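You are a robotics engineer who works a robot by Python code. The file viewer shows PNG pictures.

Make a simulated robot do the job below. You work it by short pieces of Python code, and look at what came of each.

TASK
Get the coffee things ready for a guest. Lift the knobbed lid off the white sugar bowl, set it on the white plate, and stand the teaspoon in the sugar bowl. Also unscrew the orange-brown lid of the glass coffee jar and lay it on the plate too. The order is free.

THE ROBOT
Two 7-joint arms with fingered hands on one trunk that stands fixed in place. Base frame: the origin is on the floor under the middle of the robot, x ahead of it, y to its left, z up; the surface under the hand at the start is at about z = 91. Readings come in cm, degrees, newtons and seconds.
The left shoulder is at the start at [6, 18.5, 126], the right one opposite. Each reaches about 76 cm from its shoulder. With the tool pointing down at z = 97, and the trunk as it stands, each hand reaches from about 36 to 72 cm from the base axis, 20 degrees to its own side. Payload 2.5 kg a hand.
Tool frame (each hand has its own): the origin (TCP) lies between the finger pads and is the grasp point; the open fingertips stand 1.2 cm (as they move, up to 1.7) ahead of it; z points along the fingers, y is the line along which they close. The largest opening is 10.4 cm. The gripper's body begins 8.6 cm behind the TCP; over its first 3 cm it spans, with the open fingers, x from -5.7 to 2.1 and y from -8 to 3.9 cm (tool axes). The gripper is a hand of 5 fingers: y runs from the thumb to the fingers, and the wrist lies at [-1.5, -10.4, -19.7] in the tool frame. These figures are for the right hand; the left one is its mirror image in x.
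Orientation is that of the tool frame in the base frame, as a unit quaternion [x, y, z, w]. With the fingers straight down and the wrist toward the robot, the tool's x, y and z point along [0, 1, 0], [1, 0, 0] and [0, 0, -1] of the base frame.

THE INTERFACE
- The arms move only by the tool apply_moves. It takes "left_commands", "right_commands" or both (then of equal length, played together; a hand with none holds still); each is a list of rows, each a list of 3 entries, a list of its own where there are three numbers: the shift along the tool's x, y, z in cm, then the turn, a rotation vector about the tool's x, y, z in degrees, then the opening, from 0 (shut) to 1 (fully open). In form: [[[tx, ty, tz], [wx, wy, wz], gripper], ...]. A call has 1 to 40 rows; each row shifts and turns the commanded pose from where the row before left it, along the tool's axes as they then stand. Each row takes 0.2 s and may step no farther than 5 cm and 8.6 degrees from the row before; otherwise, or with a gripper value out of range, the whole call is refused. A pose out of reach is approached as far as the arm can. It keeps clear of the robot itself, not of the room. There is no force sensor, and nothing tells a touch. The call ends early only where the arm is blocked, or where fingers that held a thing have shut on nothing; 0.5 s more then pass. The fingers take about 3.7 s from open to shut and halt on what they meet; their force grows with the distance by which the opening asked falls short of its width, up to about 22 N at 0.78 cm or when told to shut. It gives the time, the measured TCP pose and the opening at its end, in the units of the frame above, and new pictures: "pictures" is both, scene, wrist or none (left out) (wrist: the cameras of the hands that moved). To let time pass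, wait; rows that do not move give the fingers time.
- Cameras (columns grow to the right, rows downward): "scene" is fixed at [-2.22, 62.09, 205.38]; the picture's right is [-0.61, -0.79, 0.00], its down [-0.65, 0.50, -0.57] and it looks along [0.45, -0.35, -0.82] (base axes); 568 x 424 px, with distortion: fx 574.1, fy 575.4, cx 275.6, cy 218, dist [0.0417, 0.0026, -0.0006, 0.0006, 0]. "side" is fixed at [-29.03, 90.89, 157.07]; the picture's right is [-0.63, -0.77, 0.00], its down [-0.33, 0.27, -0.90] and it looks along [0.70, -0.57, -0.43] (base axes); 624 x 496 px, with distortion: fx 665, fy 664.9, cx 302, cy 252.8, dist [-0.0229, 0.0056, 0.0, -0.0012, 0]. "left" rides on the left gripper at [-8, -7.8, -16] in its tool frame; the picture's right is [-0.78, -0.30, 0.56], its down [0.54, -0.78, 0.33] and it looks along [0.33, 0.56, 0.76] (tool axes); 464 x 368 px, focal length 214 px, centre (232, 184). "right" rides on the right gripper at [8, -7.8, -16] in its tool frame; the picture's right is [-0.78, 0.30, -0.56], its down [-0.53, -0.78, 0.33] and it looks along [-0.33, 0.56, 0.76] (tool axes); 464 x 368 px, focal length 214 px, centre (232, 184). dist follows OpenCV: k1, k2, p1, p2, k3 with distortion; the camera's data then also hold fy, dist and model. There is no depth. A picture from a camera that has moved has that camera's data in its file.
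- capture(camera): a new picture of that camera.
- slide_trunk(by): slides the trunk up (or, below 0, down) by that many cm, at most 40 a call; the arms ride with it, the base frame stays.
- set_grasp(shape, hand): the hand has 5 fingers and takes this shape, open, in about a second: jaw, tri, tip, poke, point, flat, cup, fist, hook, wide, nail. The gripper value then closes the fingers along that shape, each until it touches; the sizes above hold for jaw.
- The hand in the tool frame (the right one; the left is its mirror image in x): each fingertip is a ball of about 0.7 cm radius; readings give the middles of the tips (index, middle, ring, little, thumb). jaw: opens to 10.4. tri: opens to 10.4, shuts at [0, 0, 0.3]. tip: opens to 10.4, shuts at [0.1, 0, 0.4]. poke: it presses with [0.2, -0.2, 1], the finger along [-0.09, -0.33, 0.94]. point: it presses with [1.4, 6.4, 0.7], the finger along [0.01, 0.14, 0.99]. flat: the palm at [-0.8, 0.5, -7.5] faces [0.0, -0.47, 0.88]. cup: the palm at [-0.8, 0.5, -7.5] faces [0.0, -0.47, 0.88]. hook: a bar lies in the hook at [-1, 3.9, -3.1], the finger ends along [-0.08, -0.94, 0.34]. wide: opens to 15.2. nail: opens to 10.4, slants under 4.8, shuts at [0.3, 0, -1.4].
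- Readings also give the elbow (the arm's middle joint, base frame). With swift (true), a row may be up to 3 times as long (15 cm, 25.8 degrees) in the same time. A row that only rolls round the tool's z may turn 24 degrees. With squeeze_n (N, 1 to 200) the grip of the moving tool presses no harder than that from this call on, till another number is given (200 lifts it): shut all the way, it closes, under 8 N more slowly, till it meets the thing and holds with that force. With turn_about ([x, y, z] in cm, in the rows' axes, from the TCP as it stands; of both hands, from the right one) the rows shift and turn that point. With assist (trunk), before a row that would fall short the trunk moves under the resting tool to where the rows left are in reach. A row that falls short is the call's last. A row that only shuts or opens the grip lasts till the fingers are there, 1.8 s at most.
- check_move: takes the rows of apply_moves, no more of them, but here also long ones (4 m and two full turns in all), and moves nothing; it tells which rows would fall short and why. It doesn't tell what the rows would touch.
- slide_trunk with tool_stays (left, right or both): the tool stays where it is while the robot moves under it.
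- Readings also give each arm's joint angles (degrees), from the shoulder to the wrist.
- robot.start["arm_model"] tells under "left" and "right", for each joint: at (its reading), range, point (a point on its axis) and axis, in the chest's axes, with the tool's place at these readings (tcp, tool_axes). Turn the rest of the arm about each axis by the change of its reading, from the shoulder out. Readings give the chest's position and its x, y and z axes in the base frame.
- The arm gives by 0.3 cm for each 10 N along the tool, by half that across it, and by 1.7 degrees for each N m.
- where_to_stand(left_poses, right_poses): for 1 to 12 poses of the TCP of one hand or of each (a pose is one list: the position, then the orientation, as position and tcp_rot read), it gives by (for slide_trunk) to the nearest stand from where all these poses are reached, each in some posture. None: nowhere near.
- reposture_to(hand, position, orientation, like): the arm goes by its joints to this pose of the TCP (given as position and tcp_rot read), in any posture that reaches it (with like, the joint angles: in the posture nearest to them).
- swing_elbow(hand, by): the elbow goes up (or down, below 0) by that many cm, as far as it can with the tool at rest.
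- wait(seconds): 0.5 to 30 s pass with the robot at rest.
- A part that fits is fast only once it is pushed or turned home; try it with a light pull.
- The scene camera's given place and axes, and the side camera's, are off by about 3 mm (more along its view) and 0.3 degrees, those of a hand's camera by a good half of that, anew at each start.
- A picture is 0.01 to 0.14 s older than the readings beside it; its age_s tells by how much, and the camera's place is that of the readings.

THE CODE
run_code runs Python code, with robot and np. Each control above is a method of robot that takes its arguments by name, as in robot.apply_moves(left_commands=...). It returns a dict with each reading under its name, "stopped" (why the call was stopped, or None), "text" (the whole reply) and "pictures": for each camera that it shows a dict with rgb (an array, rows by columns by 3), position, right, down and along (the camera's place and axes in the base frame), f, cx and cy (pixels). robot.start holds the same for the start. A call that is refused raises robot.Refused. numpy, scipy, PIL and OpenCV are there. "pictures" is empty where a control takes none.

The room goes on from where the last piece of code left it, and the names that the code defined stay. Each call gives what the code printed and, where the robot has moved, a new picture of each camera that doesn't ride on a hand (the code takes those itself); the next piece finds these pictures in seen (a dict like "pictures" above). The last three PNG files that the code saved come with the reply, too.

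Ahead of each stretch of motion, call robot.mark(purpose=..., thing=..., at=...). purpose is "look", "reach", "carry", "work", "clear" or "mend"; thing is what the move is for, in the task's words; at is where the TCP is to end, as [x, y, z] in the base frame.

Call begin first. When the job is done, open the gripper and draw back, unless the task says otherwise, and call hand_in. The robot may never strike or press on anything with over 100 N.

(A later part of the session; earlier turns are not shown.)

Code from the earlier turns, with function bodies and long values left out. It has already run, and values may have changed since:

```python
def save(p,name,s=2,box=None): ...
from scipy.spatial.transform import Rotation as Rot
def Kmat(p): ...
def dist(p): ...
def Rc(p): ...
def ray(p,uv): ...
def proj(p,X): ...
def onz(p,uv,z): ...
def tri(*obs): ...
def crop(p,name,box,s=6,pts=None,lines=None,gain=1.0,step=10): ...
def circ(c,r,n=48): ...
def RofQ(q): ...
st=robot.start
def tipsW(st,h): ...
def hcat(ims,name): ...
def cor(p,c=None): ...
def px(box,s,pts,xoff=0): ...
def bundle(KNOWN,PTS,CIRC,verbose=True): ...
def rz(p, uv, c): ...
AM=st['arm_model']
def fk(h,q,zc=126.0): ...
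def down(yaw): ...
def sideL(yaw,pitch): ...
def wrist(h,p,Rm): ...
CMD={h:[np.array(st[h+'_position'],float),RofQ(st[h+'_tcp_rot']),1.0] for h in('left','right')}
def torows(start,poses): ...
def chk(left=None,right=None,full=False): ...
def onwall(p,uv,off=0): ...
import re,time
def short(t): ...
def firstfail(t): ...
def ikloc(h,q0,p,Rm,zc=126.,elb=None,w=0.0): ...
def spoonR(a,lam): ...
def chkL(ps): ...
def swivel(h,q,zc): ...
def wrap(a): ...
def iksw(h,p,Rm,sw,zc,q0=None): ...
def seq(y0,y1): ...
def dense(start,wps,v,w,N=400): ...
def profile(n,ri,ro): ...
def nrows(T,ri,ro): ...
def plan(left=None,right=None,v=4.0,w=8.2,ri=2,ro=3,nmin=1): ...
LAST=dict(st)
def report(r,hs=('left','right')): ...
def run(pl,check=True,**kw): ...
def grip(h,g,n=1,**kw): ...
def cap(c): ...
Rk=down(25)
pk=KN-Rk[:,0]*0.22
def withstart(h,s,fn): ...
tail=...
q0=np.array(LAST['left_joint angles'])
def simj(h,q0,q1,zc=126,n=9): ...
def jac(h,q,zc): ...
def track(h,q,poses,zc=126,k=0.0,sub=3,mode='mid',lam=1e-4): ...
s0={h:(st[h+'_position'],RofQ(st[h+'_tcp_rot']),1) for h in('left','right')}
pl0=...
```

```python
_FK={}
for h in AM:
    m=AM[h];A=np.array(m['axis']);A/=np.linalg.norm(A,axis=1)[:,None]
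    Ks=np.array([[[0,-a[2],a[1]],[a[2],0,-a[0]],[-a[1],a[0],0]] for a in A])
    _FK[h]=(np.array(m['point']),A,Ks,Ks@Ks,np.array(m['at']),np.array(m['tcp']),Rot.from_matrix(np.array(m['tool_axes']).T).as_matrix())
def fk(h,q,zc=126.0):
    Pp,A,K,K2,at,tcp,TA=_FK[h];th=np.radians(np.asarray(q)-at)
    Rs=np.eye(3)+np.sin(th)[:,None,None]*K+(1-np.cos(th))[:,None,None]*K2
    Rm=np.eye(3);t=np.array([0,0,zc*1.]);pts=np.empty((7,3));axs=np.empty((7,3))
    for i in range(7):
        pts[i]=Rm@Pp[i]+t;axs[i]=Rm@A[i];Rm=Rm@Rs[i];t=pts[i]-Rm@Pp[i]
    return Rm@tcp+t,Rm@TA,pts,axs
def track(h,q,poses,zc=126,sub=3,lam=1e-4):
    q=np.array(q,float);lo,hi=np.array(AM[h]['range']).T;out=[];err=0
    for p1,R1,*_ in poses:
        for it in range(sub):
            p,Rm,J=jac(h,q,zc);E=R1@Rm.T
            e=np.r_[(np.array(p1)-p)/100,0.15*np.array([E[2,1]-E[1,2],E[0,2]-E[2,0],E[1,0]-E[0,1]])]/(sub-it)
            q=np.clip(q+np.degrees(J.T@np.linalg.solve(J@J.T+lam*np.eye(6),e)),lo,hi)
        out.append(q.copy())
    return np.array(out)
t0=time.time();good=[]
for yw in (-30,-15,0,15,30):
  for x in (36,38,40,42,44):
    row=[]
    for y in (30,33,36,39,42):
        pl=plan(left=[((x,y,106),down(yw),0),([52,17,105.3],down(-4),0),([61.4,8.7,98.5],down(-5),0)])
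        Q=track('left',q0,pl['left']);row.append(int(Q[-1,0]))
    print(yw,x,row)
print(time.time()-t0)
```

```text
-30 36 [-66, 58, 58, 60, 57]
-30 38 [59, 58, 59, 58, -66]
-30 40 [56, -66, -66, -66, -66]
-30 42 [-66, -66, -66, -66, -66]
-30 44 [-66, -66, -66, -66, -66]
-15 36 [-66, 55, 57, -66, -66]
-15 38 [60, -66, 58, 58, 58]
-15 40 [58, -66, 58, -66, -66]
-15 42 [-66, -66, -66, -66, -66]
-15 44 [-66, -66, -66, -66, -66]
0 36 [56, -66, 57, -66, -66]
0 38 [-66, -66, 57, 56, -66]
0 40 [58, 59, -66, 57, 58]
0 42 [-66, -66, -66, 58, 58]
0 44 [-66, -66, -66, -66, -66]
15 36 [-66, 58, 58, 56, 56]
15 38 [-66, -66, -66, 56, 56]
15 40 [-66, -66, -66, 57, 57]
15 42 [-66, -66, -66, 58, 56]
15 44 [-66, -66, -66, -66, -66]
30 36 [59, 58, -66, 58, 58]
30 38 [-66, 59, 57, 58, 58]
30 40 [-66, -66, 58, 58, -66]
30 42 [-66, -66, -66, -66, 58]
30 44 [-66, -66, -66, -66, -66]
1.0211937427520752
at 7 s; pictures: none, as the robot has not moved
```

```python
for yw in (5,12):
  for x,y in ((39,39),(39,41),(40.5,39),(40.5,40),(40.5,41),(42,39),(42,41)):
        pl=plan(left=[((x,y,106),down(yw),0),([52,17,105.3],down(-4),0),([61.4,8.7,98.5],down(-5),0)])
        Q=track('left',q0,pl['left']);print(yw,x,y,len(Q),Q[-1].round(0),np.abs(np.diff(Q,axis=0)).max().round(0),firstfail(chk(left=pl['left']+tail[:1])))
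```

```text
5 39 39 16 [ 57.  14. -43.  67.  27. -73.  28.] 41.0 (13, 'joint 1, 2 at its end (1 is at the shoulder)', '3.3', '0.0')
5 39 41 17 [ 57.  14. -45.  67.  28. -72.  29.] 40.0 None
5 40.5 39 16 [ 58.  15. -46.  67.  29. -72.  29.] 33.0 (13, 'joint 1, 2 at its end (1 is at the shoulder)', '3.5', '0.0')
5 40.5 40 16 [ 57.  14. -43.  67.  27. -73.  28.] 39.0 None
5 40.5 41 16 [-66. 147.  48.  76.  75. -34.  68.] 34.0 (13, 'joint 1, 2 at its end (1 is at the shoulder)', '3.4', '0.0')
5 42 39 15 [ 58.  15. -47.  67.  29. -72.  30.] 27.0 (12, 'joint 1, 2 at its end (1 is at the shoulder)', '3.3', '0.0')
5 42 41 16 [ 58.  15. -45.  67.  29. -72.  29.] 31.0 (13, 'joint 1, 2 at its end (1 is at the shoulder)', '3.5', '0.0')
12 39 39 16 [ 57.  15. -45.  67.  28. -72.  29.] 36.0 None
12 39 41 16 [-66. 147.  48.  76.  75. -34.  68.] 37.0 (13, 'joint 1, 2 at its end (1 is at the shoulder)', '3.2', '0.0')
12 40.5 39 16 [ 59.  16. -48.  67.  31. -71.  31.] 32.0 None
12 40.5 40 16 [ 58.  15. -46.  67.  29. -72.  29.] 33.0 (13, 'joint 1, 2 at its end (1 is at the shoulder)', '3.5', '0.0')
12 40.5 41 16 [ 56.  13. -42.  67.  26. -73.  27.] 41.0 None
12 42 39 15 [ 58.  16. -47.  67.  30. -71.  30.] 29.0 (12, 'joint 1, 2 at its end (1 is at the shoulder)', '3.4', '0.0')
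12 42 41 15 [ 56.  14. -43.  67.  27. -73.  28.] 38.0 (12, 'joint 1, 2 at its end (1 is at the shoulder)', '3.2', '0.0')
at 7 s; pictures: scene, side
```

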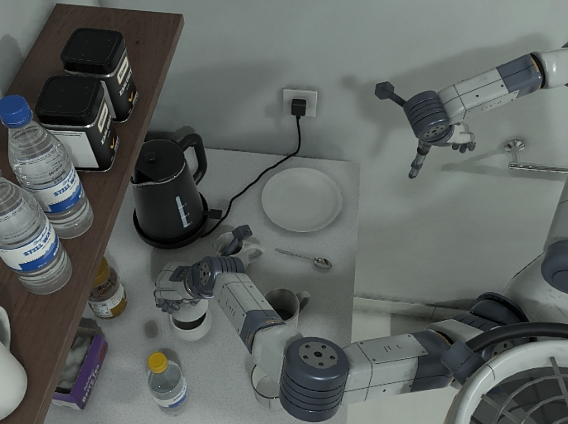

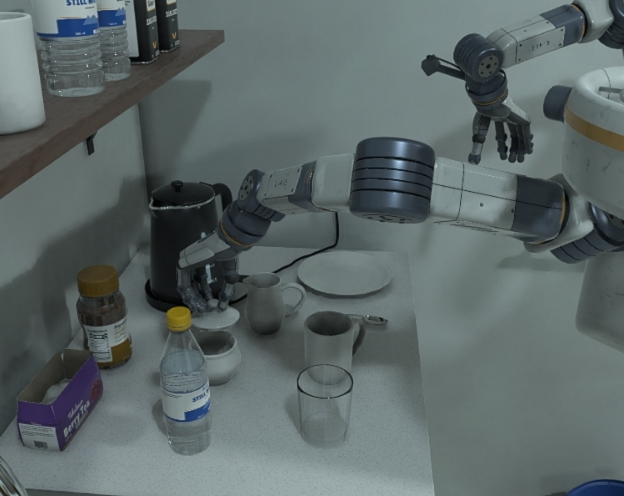

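```python
np.set_printoptions(suppress=True,linewidth=160)
pl=plan(left=[((40.5,39,106),down(12),0),([52,17,105.3],down(-4),0),([61.4,8.7,98.5],down(-5),0)])
for sub in (2,8):
    Q=track('left',q0,pl['left'],sub=sub)
    for ps,q in list(zip(pl['left'],Q))[:10]: print(ps[0].round(1),q.round(0),fk('left',q)[2][3].round(1))
rest=[([52,17,105.3],down(-4),0),([61.4,8.7,98.5],down(-5),0)]
for via,yw in [((40,39,105.5),12),((39,39,105.5),12),((41,39,105.5),5),((40,36,105.5),10),((42,36,105.5),0),((38,38,105.5),10),((40,33,105.5),0)]:
    p1=plan(left=[(via,down(yw),0)],ro=1);p2=withstart('left',p1['left'][-1],lambda:plan(left=rest,ri=1))
    print(via,yw,len(p1['left']),[track('left',q0,p1['left'],sub=s)[-1,:3].round(1) for s in (2,4,10)],firstfail(chk(left=p1['left']+p2['left'])))
```

```text
[ 48.3  43.6 105.3] [-35. 112.  17.  94.  77. -42.  52.] [ 13.6  43.4 133.5]
[ 45.9  42.8 105.5] [-26. 105.  13. 101.  72. -47.  50.] [ 10.9  44.5 131.7]
[ 42.5  41.3 105.8] [ -1.  86.   3. 110.  64. -63.  40.] [  8.   45.4 124.1]
[ 40.5  38.5 106. ] [-22.  75.  31. 118.  62. -72.  32.] [  5.4  44.9 120. ]
[ 41.4  34.9 106. ] [-20.  83.  24. 120.  64. -66.  37.] [  6.8  45.4 123. ]
[ 42.9  31.5 105.9] [-23. 101.  16. 121.  68. -51.  49.] [  9.9  44.9 130.3]
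[ 44.6  28.2 105.8] [-33. 113.  22. 120.  68. -43.  58.] [ 13.8  43.  134.5]
[ 46.5  25.  105.7] [-41. 122.  27. 117.  68. -41.  65.] [ 17.2  40.9 136.3]
[ 48.5  21.8 105.6] [-46. 130.  32. 113.  68. -39.  69.] [ 20.3  38.5 137.3]
[ 50.6  18.8 105.4] [-51. 137.  36. 108.  70. -38.  71.] [ 23.1  35.9 137.7]
[ 48.3  43.6 105.3] [-35. 112.  17.  94.  77. -42.  52.] [ 13.6  43.4 133.5]
[ 45.9  42.8 105.5] [-25. 104.  13. 101.  72. -47.  50.] [ 10.7  44.6 131.5]
[ 42.5  41.3 105.8] [-10.  78.  18. 110.  61. -71.  35.] [  7.   45.  120.7]
[ 40.5  38.5 106. ] [-14.  72.  26. 118.  60. -75.  30.] [  5.9  44.4 118.2]
[ 41.4  34.9 106. ] [ -9.  79.  16. 120.  63. -70.  35.] [  7.1  45.1 121. ]
[ 42.9  31.5 105.9] [ 18.  76. -11. 121.  60. -73.  37.] [ 10.1  44.5 119.9]
[ 44.6  28.2 105.8] [ 30.  65. -19. 119.  55. -81.  36.] [ 13.5  42.7 116.6]
[ 46.5  25.  105.7] [ 37.  57. -25. 117.  50. -86.  35.] [ 16.8  40.6 114.8]
[ 48.5  21.8 105.6] [ 43.  49. -30. 113.  46. -88.  35.] [ 19.8  38.3 113.7]
[ 50.6  18.8 105.4] [ 48.  42. -35. 108.  42. -89.  35.] [ 22.5  35.8 113.2]
(40, 39, 105.5) 12 5 [array([-16.9,  69.1,  29.4]), array([-16.3,  69.6,  28.5]), array([-17.3,  70.3,  29. ])] (14, 'joint 1, 2 at its end (1 is at the shoulder)', '2.9', '0.0')
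(39, 39, 105.5) 12 5 [array([-27.3,  71.3,  37.3]), array([-18.8,  67.1,  32.5]), array([-19.2,  67.4,  32.7])] None
(41, 39, 105.5) 5 4 [array([-19.4,  74.3,  28.9]), array([-11.1,  69.3,  24.8]), array([-15.9,  72.6,  26.8])] None
(40, 36, 105.5) 10 5 [array([-11. ,  68.8,  23. ]), array([-13.7,  71.6,  23.5]), array([-15.6,  72.9,  24.4])] (14, 'joint 1, 2 at its end (1 is at the shoulder)', '3.4', '0.0')
(42, 36, 105.5) 0 5 [array([-10.8,  77.7,  17.6]), array([-11.7,  79. ,  17.5]), array([-12.7,  79.7,  18.1])] (14, 'joint 1, 2 at its end (1 is at the shoulder)', '3.5', '0.0')
(38, 38, 105.5) 10 5 [array([-12.4,  59.1,  32. ]), array([-21.8,  65.6,  35.7]), array([-20.7,  65. ,  35.1])] None
(40, 33, 105.5) 0 6 [array([-13.1,  74.2,  20.8]), array([-13.7,  74.8,  21. ]), array([-14.7,  75.5,  21.6])] (14, 'joint 1, 2 at its end (1 is at the shoulder)', '3.2', '0.0')
at 7 s; pictures: scene, side
```

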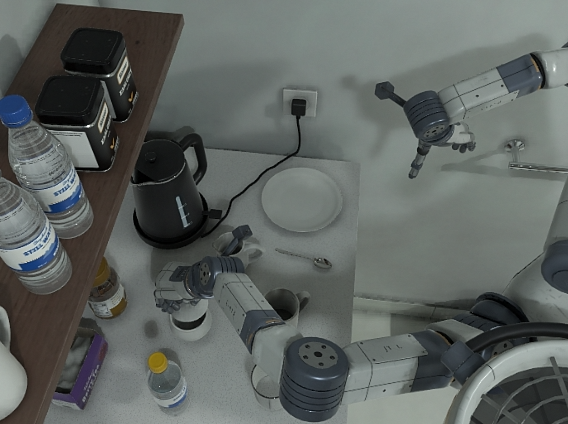

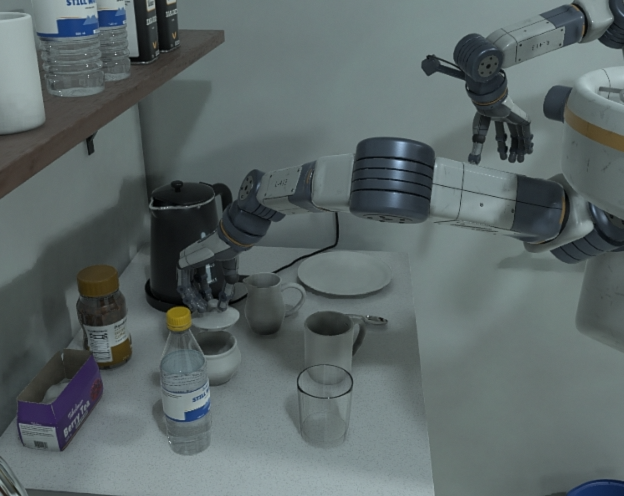

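```python
r=run(plan(left=[((40.3,38.8,105.8),down(8),0)],ri=1,ro=1))
q0=np.array(LAST['left_joint angles'])
L4=cap('left');S4=cap('scene');D4=cap('side')
save(L4,'a.png')
for v in (3.0,3.5,4.0):
  for mid,yw in [([52,17,105.3],-4),([50,19,105.3],-4),([53,18,105.3],0),([51,19,105.3],10),([51,19,105.3],-15)]:
    p2=plan(left=[(mid,down(yw),0),([61.4,8.7,98.5],down(yw),0)],ri=1,v=v)
    Q=track('left',q0,p2['left'],sub=8);print(v,mid,yw,Q[:,1].max().round(0),firstfail(chk(left=p2['left'])))
```

```text
rows 4
t 8.8 stopped: None chest [-0.03, 0.04, 126.02]
left [ 40.28  38.89 105.87] err [-0.02  0.09  0.07] rot [ 0.17 -0.15  0.19] w 0.92 
  q [-18.8, 71.9, 30.4, 116.9, 63.0, -73.2, 25.7] elbow [5.28, 44.54, 118.25] 
  tips [[-0.79, 1.33, 0.55], [1.07, 1.14, 0.4], [2.75, 0.57, 0.05], [4.28, 0.7, -1.17], [-0.05, -1.48, 0.33]]
3.0 [52, 17, 105.3] -4 147.0 None
3.0 [50, 19, 105.3] -4 147.0 None
3.0 [53, 18, 105.3] 0 147.0 None
3.0 [51, 19, 105.3] 10 147.0 None
3.0 [51, 19, 105.3] -15 147.0 None
3.5 [52, 17, 105.3] -4 147.0 None
3.5 [50, 19, 105.3] -4 147.0 None
3.5 [53, 18, 105.3] 0 147.0 None
3.5 [51, 19, 105.3] 10 147.0 None
3.5 [51, 19, 105.3] -15 147.0 None
4.0 [52, 17, 105.3] -4 147.0 None
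4.0 [50, 19, 105.3] -4 147.0 None
4.0 [53, 18, 105.3] 0 147.0 None
4.0 [51, 19, 105.3] 10 147.0 None
4.0 [51, 19, 105.3] -15 147.0 None
at 9 s; pictures: scene, side, a.png
```

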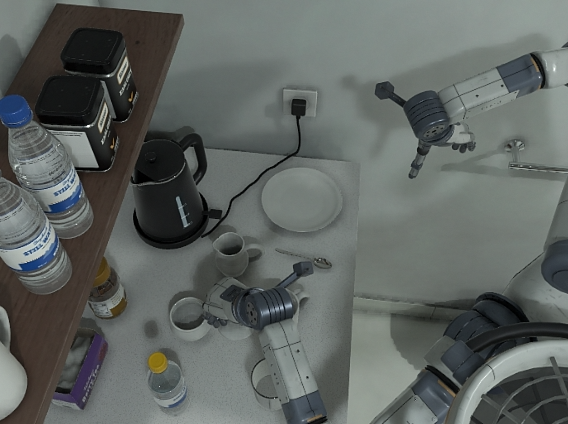

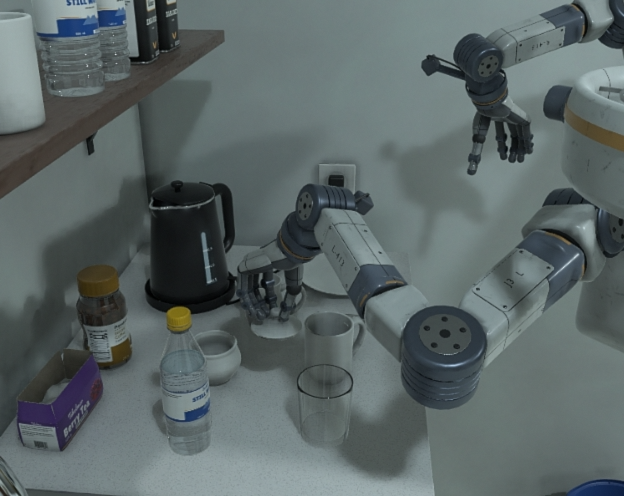

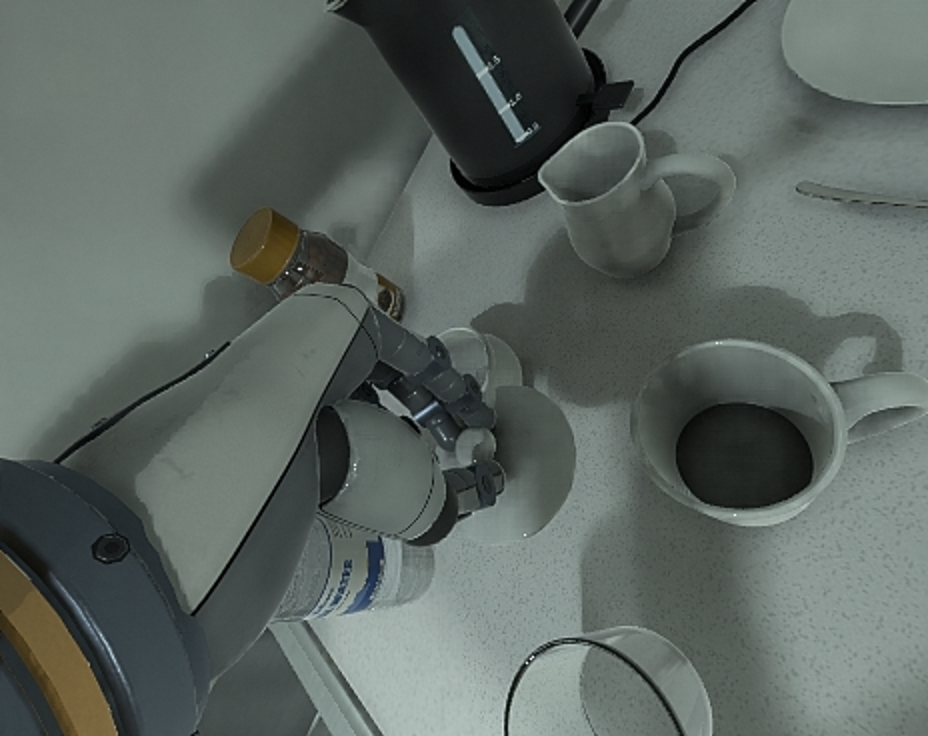

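```python
PC=np.array([61.38,5.05]);ud=np.array([np.cos(np.radians(82)),np.sin(np.radians(82))])
SL=PC+3.85*ud;Rp=down(-4);pp=np.r_[SL,97.0]-Rp[:,0]*0.25
print(pp)
r=run(plan(left=[([53,18,105.3],down(-2),0),(pp,Rp,0)],ri=1,v=3.7))
L5=cap('left');S5=cap('scene');D5=cap('side');R5=cap('right')
save(L5,'a.png');save(R5,'b.png')
hcat([crop(D5,None,(285,220,405,305),6,gain=1.6),crop(S5,None,(245,150,355,240),6,gain=1.4)],'c.png')
```

```text
[61.89837732  8.61314105 97.        ]
rows 13
t 12.2 stopped: None chest [0.0, -0.09, 126.07]
left [61.63  8.62 96.91] err [-0.27  0.01 -0.09] rot [ 0.08  0.08 -0.05] w 0.94 
  q [56.2, 13.3, -45.0, 64.4, 26.3, -69.8, 29.4] elbow [28.85, 23.38, 112.42] 
  tips [[-0.72, 1.21, 0.48], [1.07, 1.14, 0.4], [2.75, 0.57, 0.05], [4.28, 0.7, -1.17], [-0.14, -1.53, 0.33]]
at 12 s; pictures: scene, side, a.png, b.png, c.png
```

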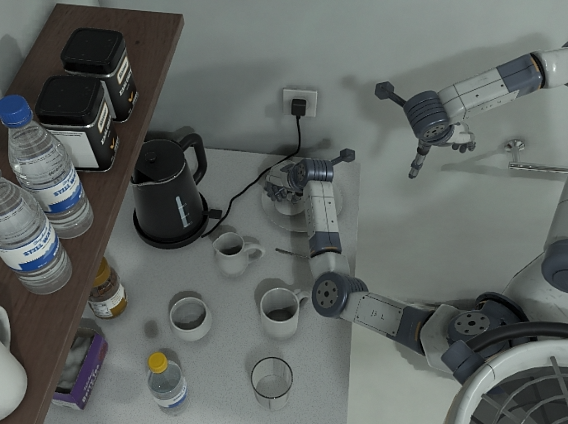

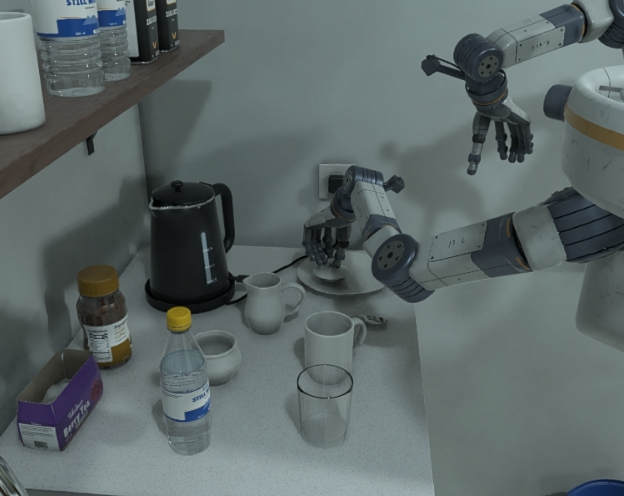

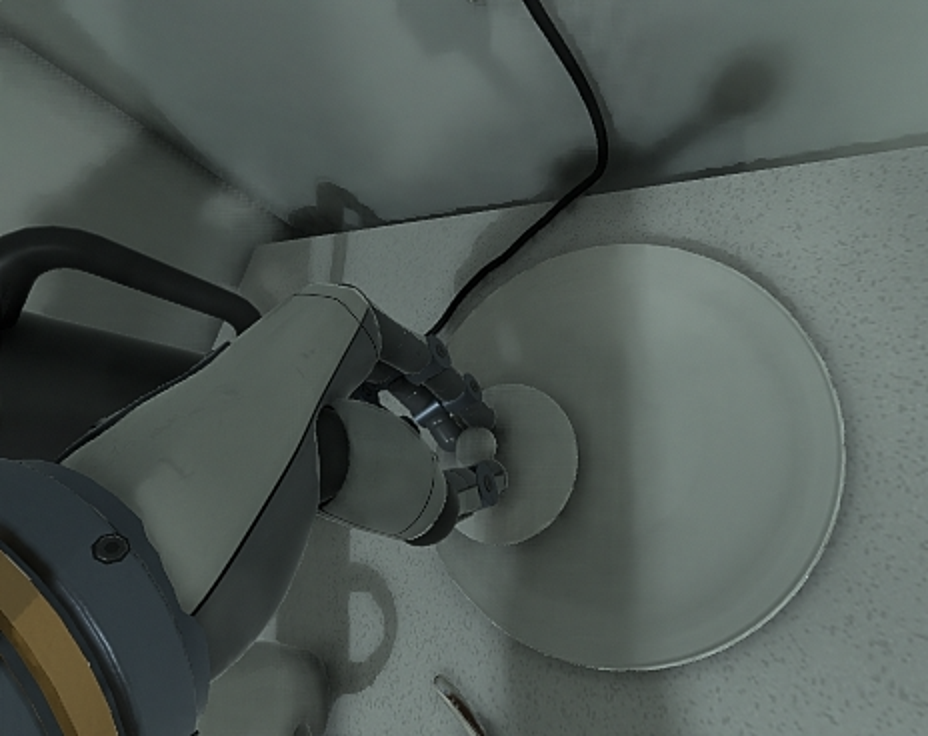

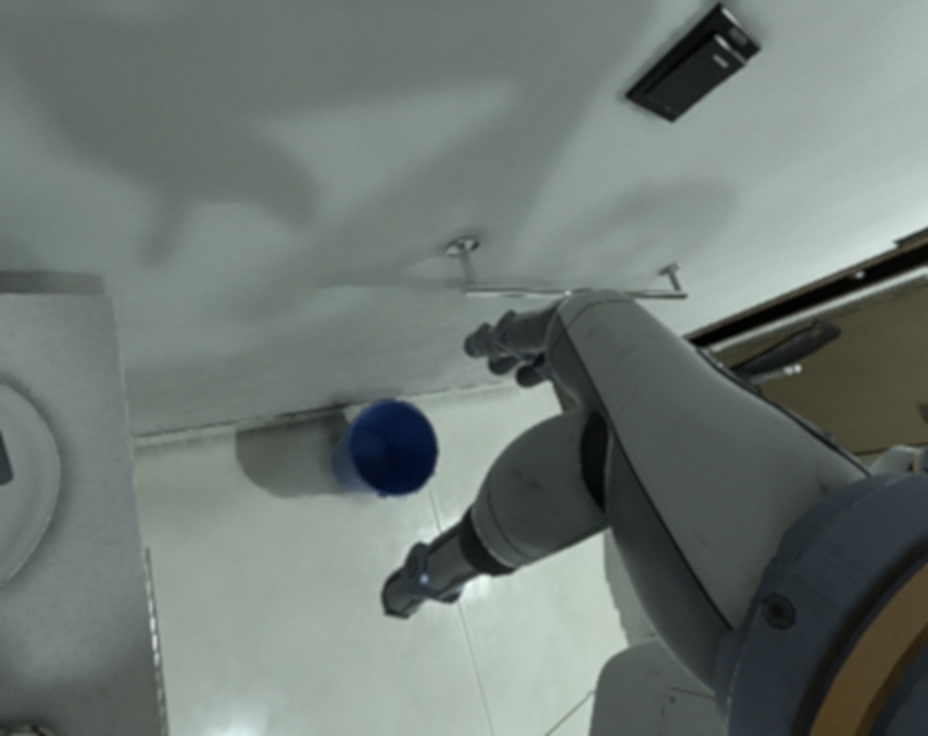

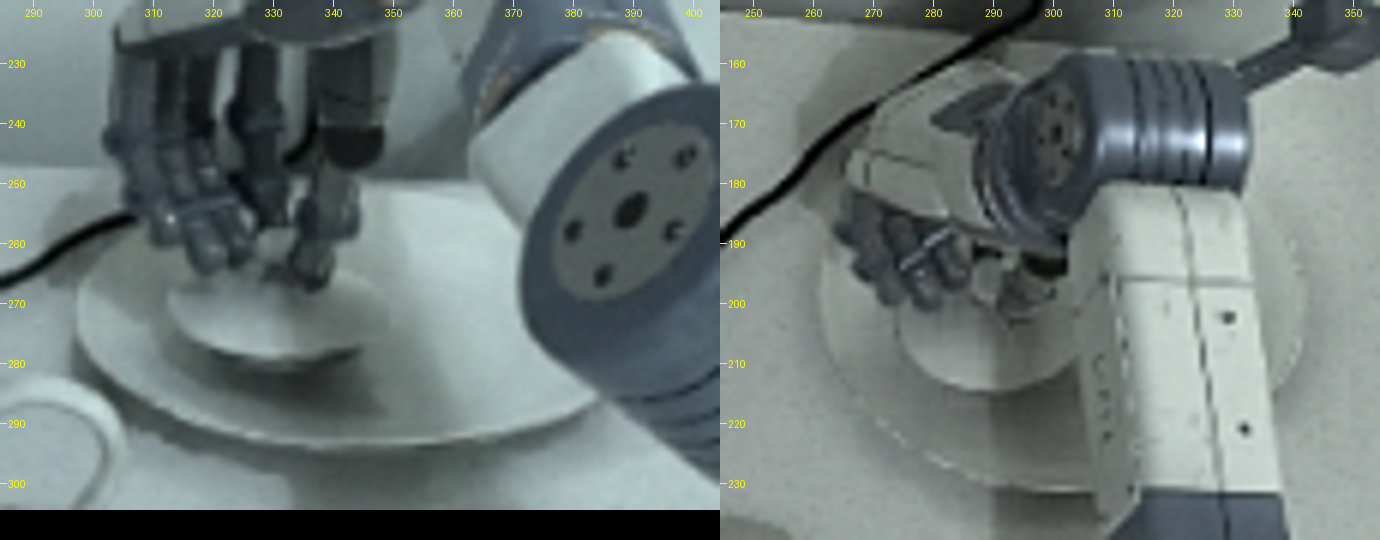

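```python
pd=pp.copy();pd[2]=95.1
r=run(plan(left=[(pd,Rp,0)],v=0.9,ri=0,ro=2))
L6=cap('left');D6=cap('side')
hcat([crop(L5,None,(205,180,305,285),6,gain=2),crop(L6,None,(205,180,305,285),6,gain=2)],'a.png')
hcat([crop(D5,None,(295,240,375,305),8,gain=1.8),crop(D6,None,(295,240,375,305),8,gain=1.8)],'b.png')
```

```text
rows 4
t 13.4 stopped: None chest [-0.02, -0.09, 126.07]
left [61.69  8.56 95.  ] err [-0.21 -0.05 -0.1 ] rot [-0.08 -0.08 -0.05] w 0.94 
  q [54.9, 12.7, -45.3, 62.0, 25.5, -66.6, 29.1] elbow [29.09, 23.01, 111.98] 
  tips [[-0.72, 1.21, 0.48], [1.07, 1.14, 0.4], [2.75, 0.57, 0.05], [4.28, 0.7, -1.17], [0.02, -1.48, 0.25]]
at 13 s; pictures: scene, side, a.png, b.png
```

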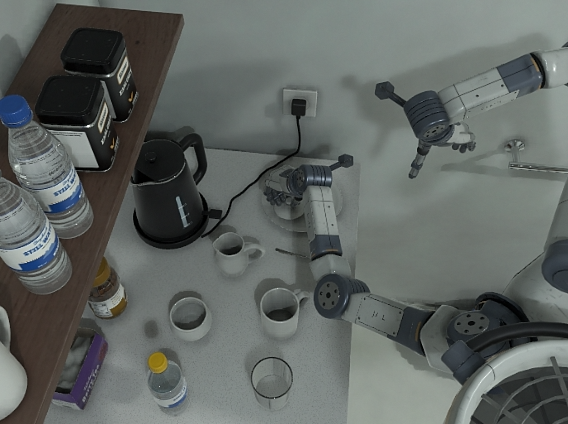

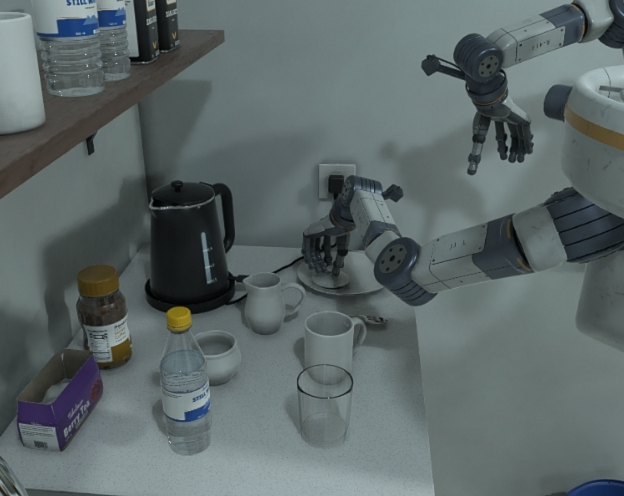

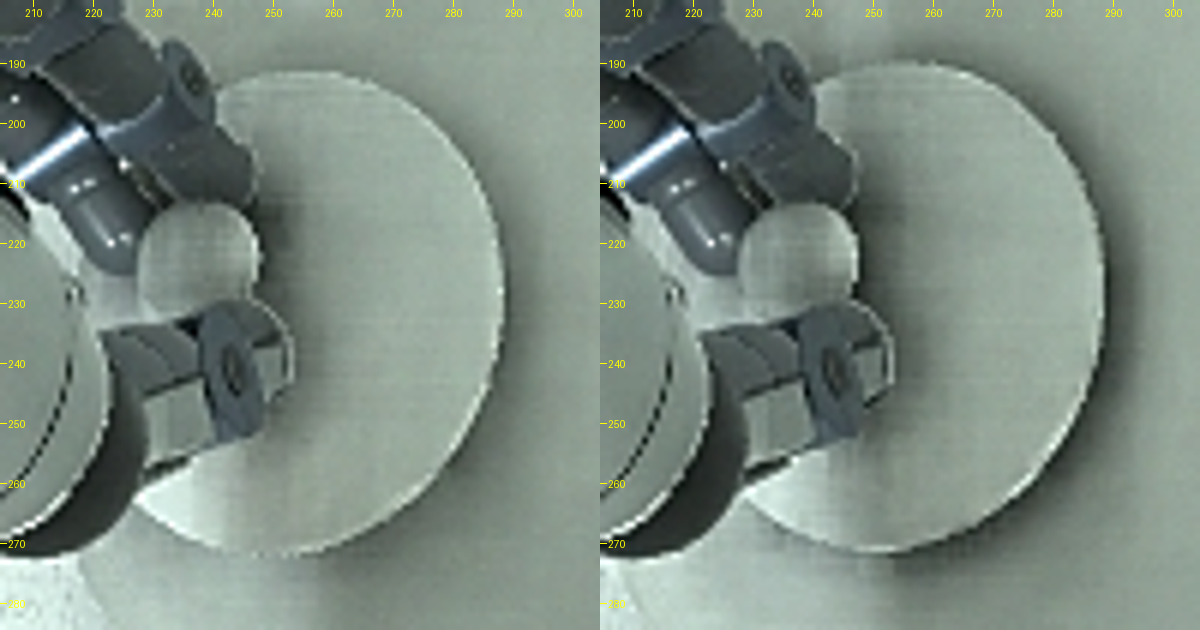

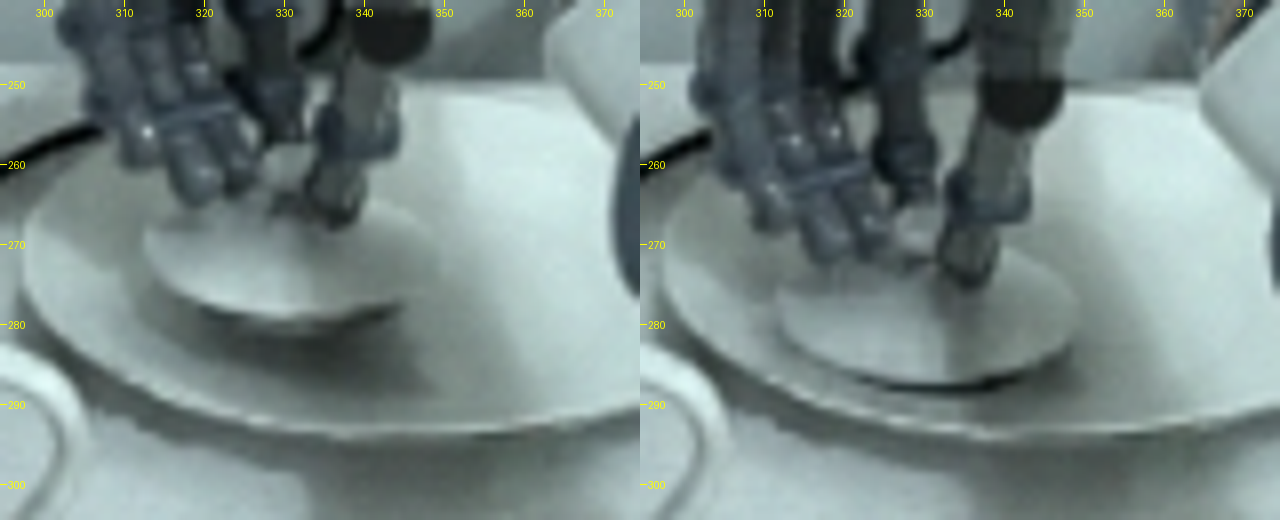

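```python
def handsph(h,w):
    s=[(0,-(w/2+.75),.25,.8),(0,-(w*.375+1.6),-2.5,1.1),(-.3,-(3.2+w*.15),-6,1.5),(-.3,-3.8,-9,2.0)]
    for x,xk,z in[(-.6,-1.3,.35),(1.1,.6,.4),(2.8,2.5,0),(4.3,4.5,-1.6)]:
        s+=[(x,w/2+.7,z,.8),((x+xk)/2,w*.25+3.3,z*.5-3.1,1.05),(xk,4.2,-7,1.3)]
    s+=[(x,1,-8.8,1.9) for x in(-.4,1.7,3.8)]+[(x,-2.5,-10.8,2.5) for x in(.2,3)]
    s+=[(1.5,-5.8,-13.6,3.9),(1.5,-8,-16.5,3.2),(1.5,-10.45,-19.7,4.8),(-8.5,-8.6,-17.1,2.4),(-4.5,-8.3,-16.8,1.0)]
    s=np.array(s,float)
    if h=='right': s[:,0]*=-1
    return s
NAMES=['thumb']*4+['finger']*12+['palm']*5+['flange','flange','wrist','camera','camera']+['forearm']*4+['elbow']+['upper']*3
def bodysph(h,q,zc,w):
    p,Rm,pts,_=fk(h,q,zc);s=handsph(h,w);out=[np.c_[p+s[:,:3]@Rm.T,s[:,3]]]
    out.append([[*(pts[5]+(pts[3]-pts[5])*t),4.0] for t in(.2,.4,.6,.8)]);out.append([[*pts[3],6.2]]);out.append([[*(pts[3]+(pts[1]-pts[3])*t),4.8] for t in(.25,.5,.75)])
    return np.vstack(out)
CYL={'bottle':(38.75,55.9,3.3,107),'bottletop':(38.75,55.9,2.0,112.9),'bowl':(50.05,44.7,4.4,97.5),'mug':(38.9,29.5,4,100.7),'mughandle':(37.5,24,2,100.5),'glass':(28.15,39.7,3.95,100.4),'jug':(56.65,29.2,4,101.4),'jughandle':(53.5,24.5,2,100.5),'kettle':(77,34,9,115),'jar':(65.7,55.9,3.95,103),'jarlid':(65.7,55.9,3.25,107.7),'slid':(*SL,4,93.6),'sknob':(*SL,1,95.5)}
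def sdist(X,skip=()):
    d={}
    for k,(x,y,r,t) in CYL.items():
        if k in skip: continue
        a=np.hypot(X[:,0]-x,X[:,1]-y)-r;b=X[:,2]-t;d[k]=np.hypot(np.maximum(a,0),np.maximum(b,0))+np.minimum(np.maximum(a,b),0)
    u=np.array([-8.6,9.6]);u/=np.linalg.norm(u);v=np.array([u[1],-u[0]]);c=np.array([55.2,67.8]);Y=X[:,:2]-c
    e=np.c_[np.abs(Y@u)-6.6,np.abs(Y@v)-3.0,X[:,2]-99.3];d['box']=np.linalg.norm(np.maximum(e,0),axis=1)+np.minimum(e.max(1),0)
    if 'counter' not in skip: d['counter']=np.hypot(np.maximum((46.4-X[:,0]-X[:,1])/1.414,0),np.maximum(X[:,2]-91,0))
    d['shelf']=np.hypot(np.maximum((99.5-X[:,0]-X[:,1])/1.414,0),np.maximum(138-X[:,2],0))
    d['backwall']=(134-X[:,0]-X[:,1])/1.414;d['sidewall']=(78-X[:,0]+X[:,1])/1.414
    return d
def clear(h,Q,poses,zc,skip=(),extra=None,lim=4.0,w=None):
    best={}
    for i,(q,ps) in enumerate(zip(Q,poses)):
        z=zc[i] if np.ndim(zc) else zc
        B=bodysph(h,q,z,ps[2]*10.4 if w is None else w);nm=NAMES
        if extra is not None:
            p,Rm,_,_=fk(h,q,z);B=np.vstack([B,np.c_[p+extra[:,:3]@Rm.T,extra[:,3]]]);nm=NAMES+['load']*len(extra)
        for k,d in sdist(B[:,:3],skip).items():
            d=d-B[:,3];j=d.argmin()
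            if d[j]<best.get(k,(lim,))[0]: best[k]=(round(float(d[j]),1),nm[j],i)
    return best
q0=np.array(LAST['left_joint angles']);J0=np.array([65.7,55.9])
for yw,pit,gz,dtr in [(18,26,98.7,7.5),(15,26,98.7,7.5),(20,26,98.7,8.5),(18,23,98.7,8.5)]:
    Rj=sideL(yw,pit);dj=np.array([np.cos(np.radians(yw)),np.sin(np.radians(yw)),0]);pj=np.r_[J0,gz]+0.5*dj;ph=pj+[0,0,dtr]
    pl=withstart('left',(pd,Rp,.35),lambda:plan(left=[(pd+[-.2,.3,4],Rp,.45),([58,20,110],sideL(2,72),.8),([56,44,113],sideL(13,38),1),(ph-dj*6+[0,0,3],Rj,1),(ph,Rj,1)]))
    Q=track('left',q0,pl['left']);print(yw,len(Q),Q[-1].round(0),fk('left',Q[-1])[2][3].round(1),clear('left',Q,pl['left'],126),firstfail(chk(left=pl['left'])))
    print('   down',clear('left',[Q[-1]]*6,[pl['left'][-1]]*6,np.linspace(126,126-dtr,6)))
```

```text
18 27 [ 60.  30. -19.  28. -30. -43. 143.] [ 27.5  31.5 115.9] {'slid': (1.6, 'finger', 0), 'sknob': (1.0, 'finger', 0), 'jarlid': (1.4, 'thumb', 26), 'jar': (1.3, 'finger', 26), 'box': (3.8, 'finger', 26)} None
   down {'jar': (0.7, 'thumb', 3), 'jarlid': (1.4, 'thumb', 0), 'box': (0.8, 'finger', 3), 'bowl': (2.1, 'flange', 5), 'mug': (3.0, 'forearm', 5), 'glass': (2.9, 'elbow', 5), 'counter': (3.8, 'finger', 5)}
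15 27 [ 58.  32. -17.  33. -27. -42. 138.] [ 26.7  32.2 115.1] {'slid': (1.6, 'finger', 0), 'sknob': (1.0, 'finger', 0), 'jarlid': (1.4, 'thumb', 26), 'jar': (1.3, 'finger', 26), 'box': (3.8, 'finger', 26)} None
   down {'jar': (0.7, 'thumb', 3), 'jarlid': (1.4, 'thumb', 0), 'box': (0.7, 'finger', 3), 'bowl': (2.1, 'flange', 5), 'glass': (1.9, 'elbow', 5), 'mug': (2.8, 'forearm', 5), 'counter': (3.7, 'finger', 5)}
20 27 [ 62.  29. -20.  28. -31. -46. 143.] [ 27.9  31.2 116.5] {'slid': (1.6, 'finger', 0), 'sknob': (1.0, 'finger', 0), 'jarlid': (1.5, 'thumb', 26), 'jar': (1.8, 'finger', 26)} None
   down {'jar': (0.7, 'thumb', 4), 'jarlid': (1.4, 'thumb', 1), 'box': (0.9, 'finger', 4), 'bowl': (2.2, 'flange', 5), 'mug': (2.6, 'forearm', 5), 'glass': (2.7, 'elbow', 5), 'counter': (3.8, 'finger', 5)}
18 27 [ 58.  31. -18.  32. -32. -44. 145.] [ 27.   31.7 115.2] {'slid': (1.6, 'finger', 0), 'sknob': (1.0, 'finger', 0), 'jarlid': (1.5, 'thumb', 26), 'jar': (1.8, 'finger', 26)} None
   down {'jar': (0.8, 'thumb', 5), 'jarlid': (1.5, 'thumb', 5), 'box': (0.9, 'finger', 5), 'bowl': (1.4, 'flange', 5), 'mug': (1.7, 'forearm', 5), 'glass': (1.3, 'elbow', 5), 'counter': (3.6, 'finger', 5)}
at 13 s; pictures: scene, side
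```

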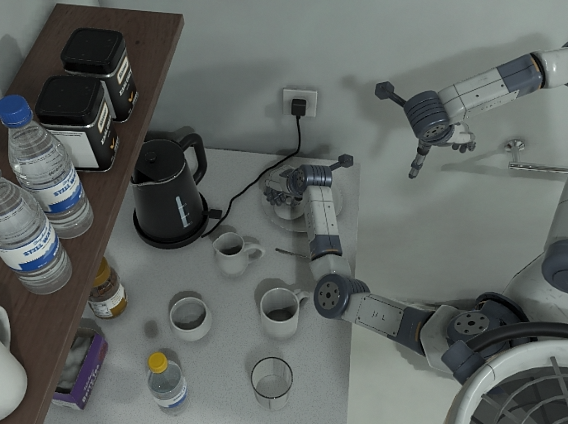

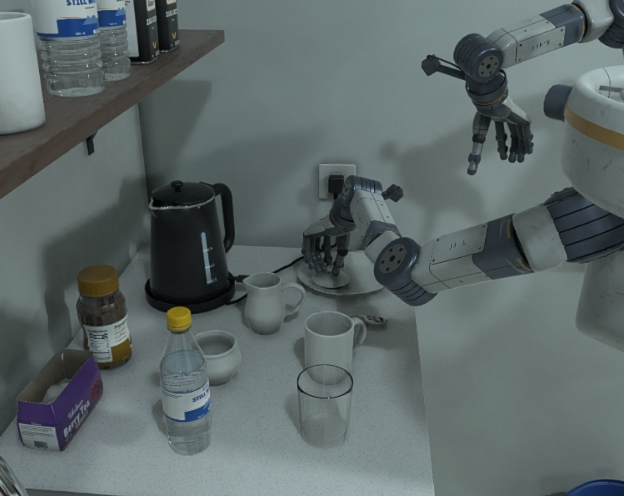

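```python
yw,pit,gz,dtr=20,26,98.8,8.5
Rj=sideL(yw,pit);dj=np.array([np.cos(np.radians(yw)),np.sin(np.radians(yw)),0]);pj=np.r_[J0,gz]+0.5*dj;ph=pj+[0,0,dtr]
robot.mark(purpose='clear',thing='knobbed lid of the sugar bowl',at=pd.round(2).tolist())
grip('left',.33)
L7=cap('left')
robot.mark(purpose='reach',thing='glass coffee jar',at=pj.round(2).tolist())
pl=plan(left=[(pd+[-.2,.3,4],Rp,.45),([58,20,110],sideL(2,72),.8),([56,44,113],sideL(13,38),1),(ph-dj*6+[0,0,2.5],Rj,1),(ph,Rj,1)])
r=run(pl)
L8=cap('left');D8=cap('side');S8=cap('scene')
prof=[(91,3.3),(94,3.9),(97,3.65),(101,3.95),(105,3.24),(107.65,3.12)]
ls=[circ([*J0,z],r) for z,r in prof]
crop(L8,'a.png',(100,100,380,368),4,lines=ls,gain=1.5,step=20)
hcat([crop(D8,None,(20,200,220,400),4,gain=1.7,step=20,pts=tipsW(LAST,'left')),crop(S8,None,(245,150,355,280),5,gain=1.4)],'b.png')
```

```text
rows 1
t 14.6 stopped: None chest [-0.01, -0.09, 126.07]
left [61.82  8.53 94.91] err [-0.08 -0.08 -0.19] rot [ 0.08  0.08 -0.05] w 3.39 
  q [54.9, 12.7, -45.3, 61.9, 25.5, -66.6, 29.1] elbow [29.09, 23.01, 111.98] 
  tips [[-0.65, 2.52, 0.5], [1.04, 2.38, 0.39], [2.72, 2.42, -0.02], [4.18, 2.68, -1.19], [0.02, -2.61, 0.3]]
rows 27
t 20.5 stopped: None chest [0.05, 0.03, 125.96]
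left [ 66.1   56.03 107.22] err [-0.07 -0.04 -0.08] rot [-0.07  0.12  0.06] w 9.84 
  q [71.8, 37.3, -73.0, 28.1, 6.7, -48.8, 159.0] elbow [27.58, 33.23, 119.36] 
  tips [[-0.6, 5.97, 0.26], [1.18, 5.92, 0.36], [2.82, 5.91, 0.12], [4.27, 5.67, -1.92], [0.04, -6.01, 0.12]]
at 21 s; pictures: scene, side, a.png, b.png
```

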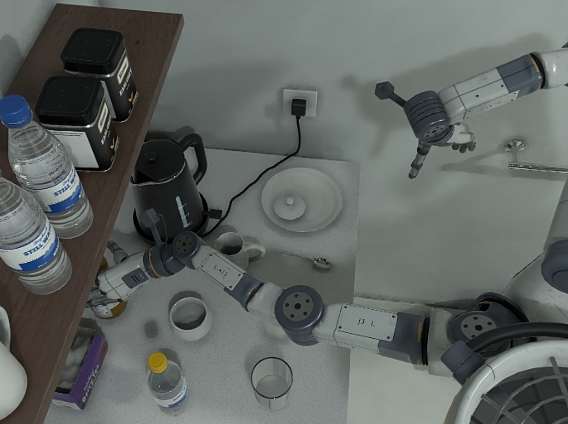

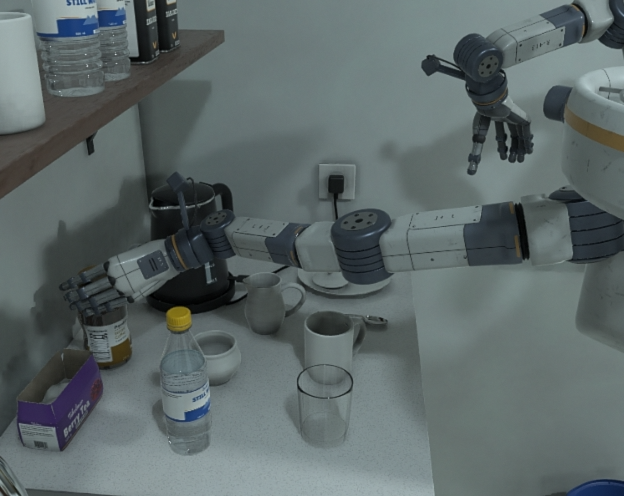

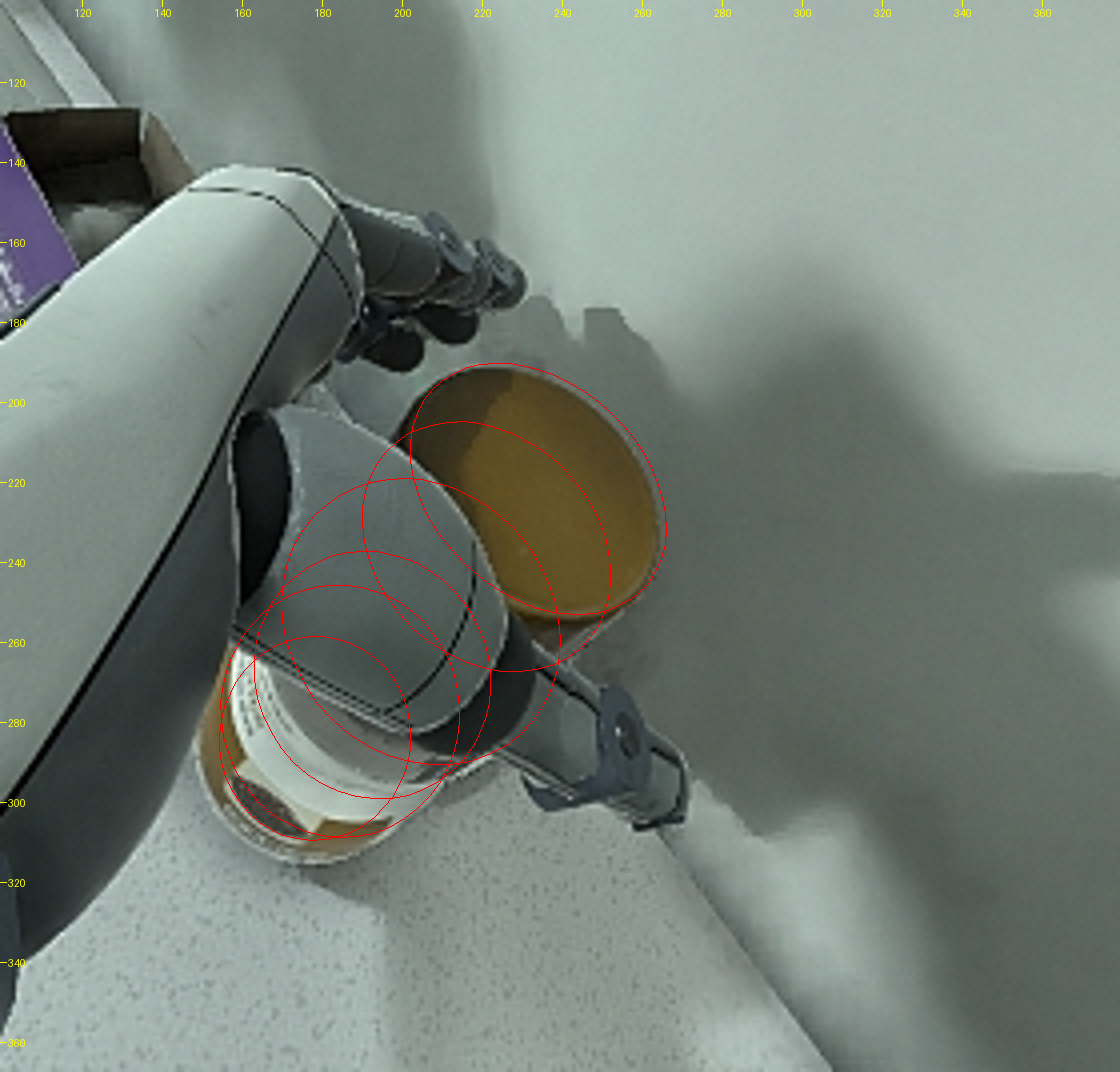

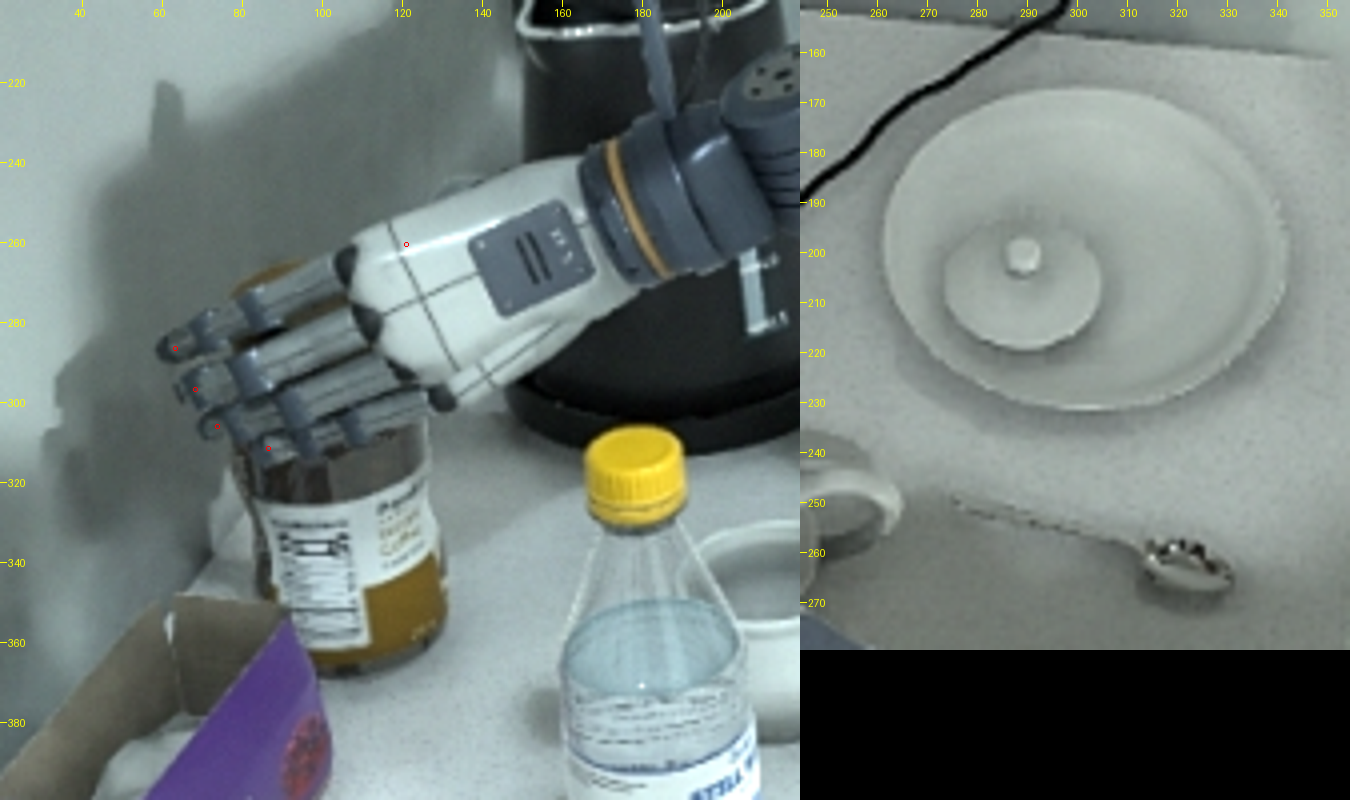

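```python
def trunk(by):
    r=robot.slide_trunk(by=by)
    for h in CMD: CMD[h][0]=CMD[h][0]+[0,0,by]
    report(r)
    if r['stopped']: print(r['text'])
    return r
r=trunk(-dtr)
L9=cap('left');D9=cap('side')
if not r['stopped']:
    grip('left',0.0,squeeze_n=200)
L10=cap('left');D10=cap('side');S10=cap('scene')
hcat([crop(L9,None,(160,70,360,330),3,lines=ls,gain=1.5,step=20),crop(L10,None,(160,70,360,330),3,lines=ls,gain=1.5,step=20)],'a.png')
hcat([crop(D9,None,(40,240,200,400),4,gain=1.7,step=20),crop(D10,None,(40,240,200,400),4,gain=1.7,step=20,pts=tipsW(LAST,'left'))],'b.png')
```

```text
t 22.1 stopped: None chest [0.13, 0.13, 117.43]
left [66.18 56.02 98.85] err [ 0.01 -0.05  0.05] rot [0.04 0.08 0.14] w 9.84 
  q [72.8, 37.4, -76.4, 27.8, 9.1, -48.7, 159.7] elbow [27.85, 33.06, 111.39] 
  tips [[-0.6, 5.97, 0.26], [1.18, 5.92, 0.36], [2.82, 5.91, 0.12], [4.27, 5.67, -1.92], [0.04, -6.01, 0.12]]
right [ 38.14  -8.09 111.52] err [ 0.14 -0.09  0.02] rot [ 0.   -0.11  0.04] w 10.37 
  q [138.5, 8.3, -117.7, 94.8, -58.8, 106.9, -28.2] elbow [24.27, -20.86, 137.04] 
  tips [[0.63, 5.81, 0.27], [-1.12, 5.88, 0.43], [-2.83, 5.83, -0.03], [-4.3, 5.63, -1.89], [0.02, -5.94, 0.21]]
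rows 1
t 24.1 stopped: None chest [0.14, 0.16, 117.43]
left [66.17 56.12 98.72] err [ 0.    0.05 -0.08] rot [0.18 0.17 0.09] w 7.82 
  q [72.8, 37.2, -76.4, 27.5, 9.0, -48.6, 159.7] elbow [27.85, 33.06, 111.39] 
  tips [[-0.57, 4.01, 0.35], [1.08, 3.99, 0.42], [2.79, 4.01, 0.03], [4.33, 3.95, -1.24], [0.0, -4.3, 0.53]]
at 24 s; pictures: scene, side, a.png, b.png
```

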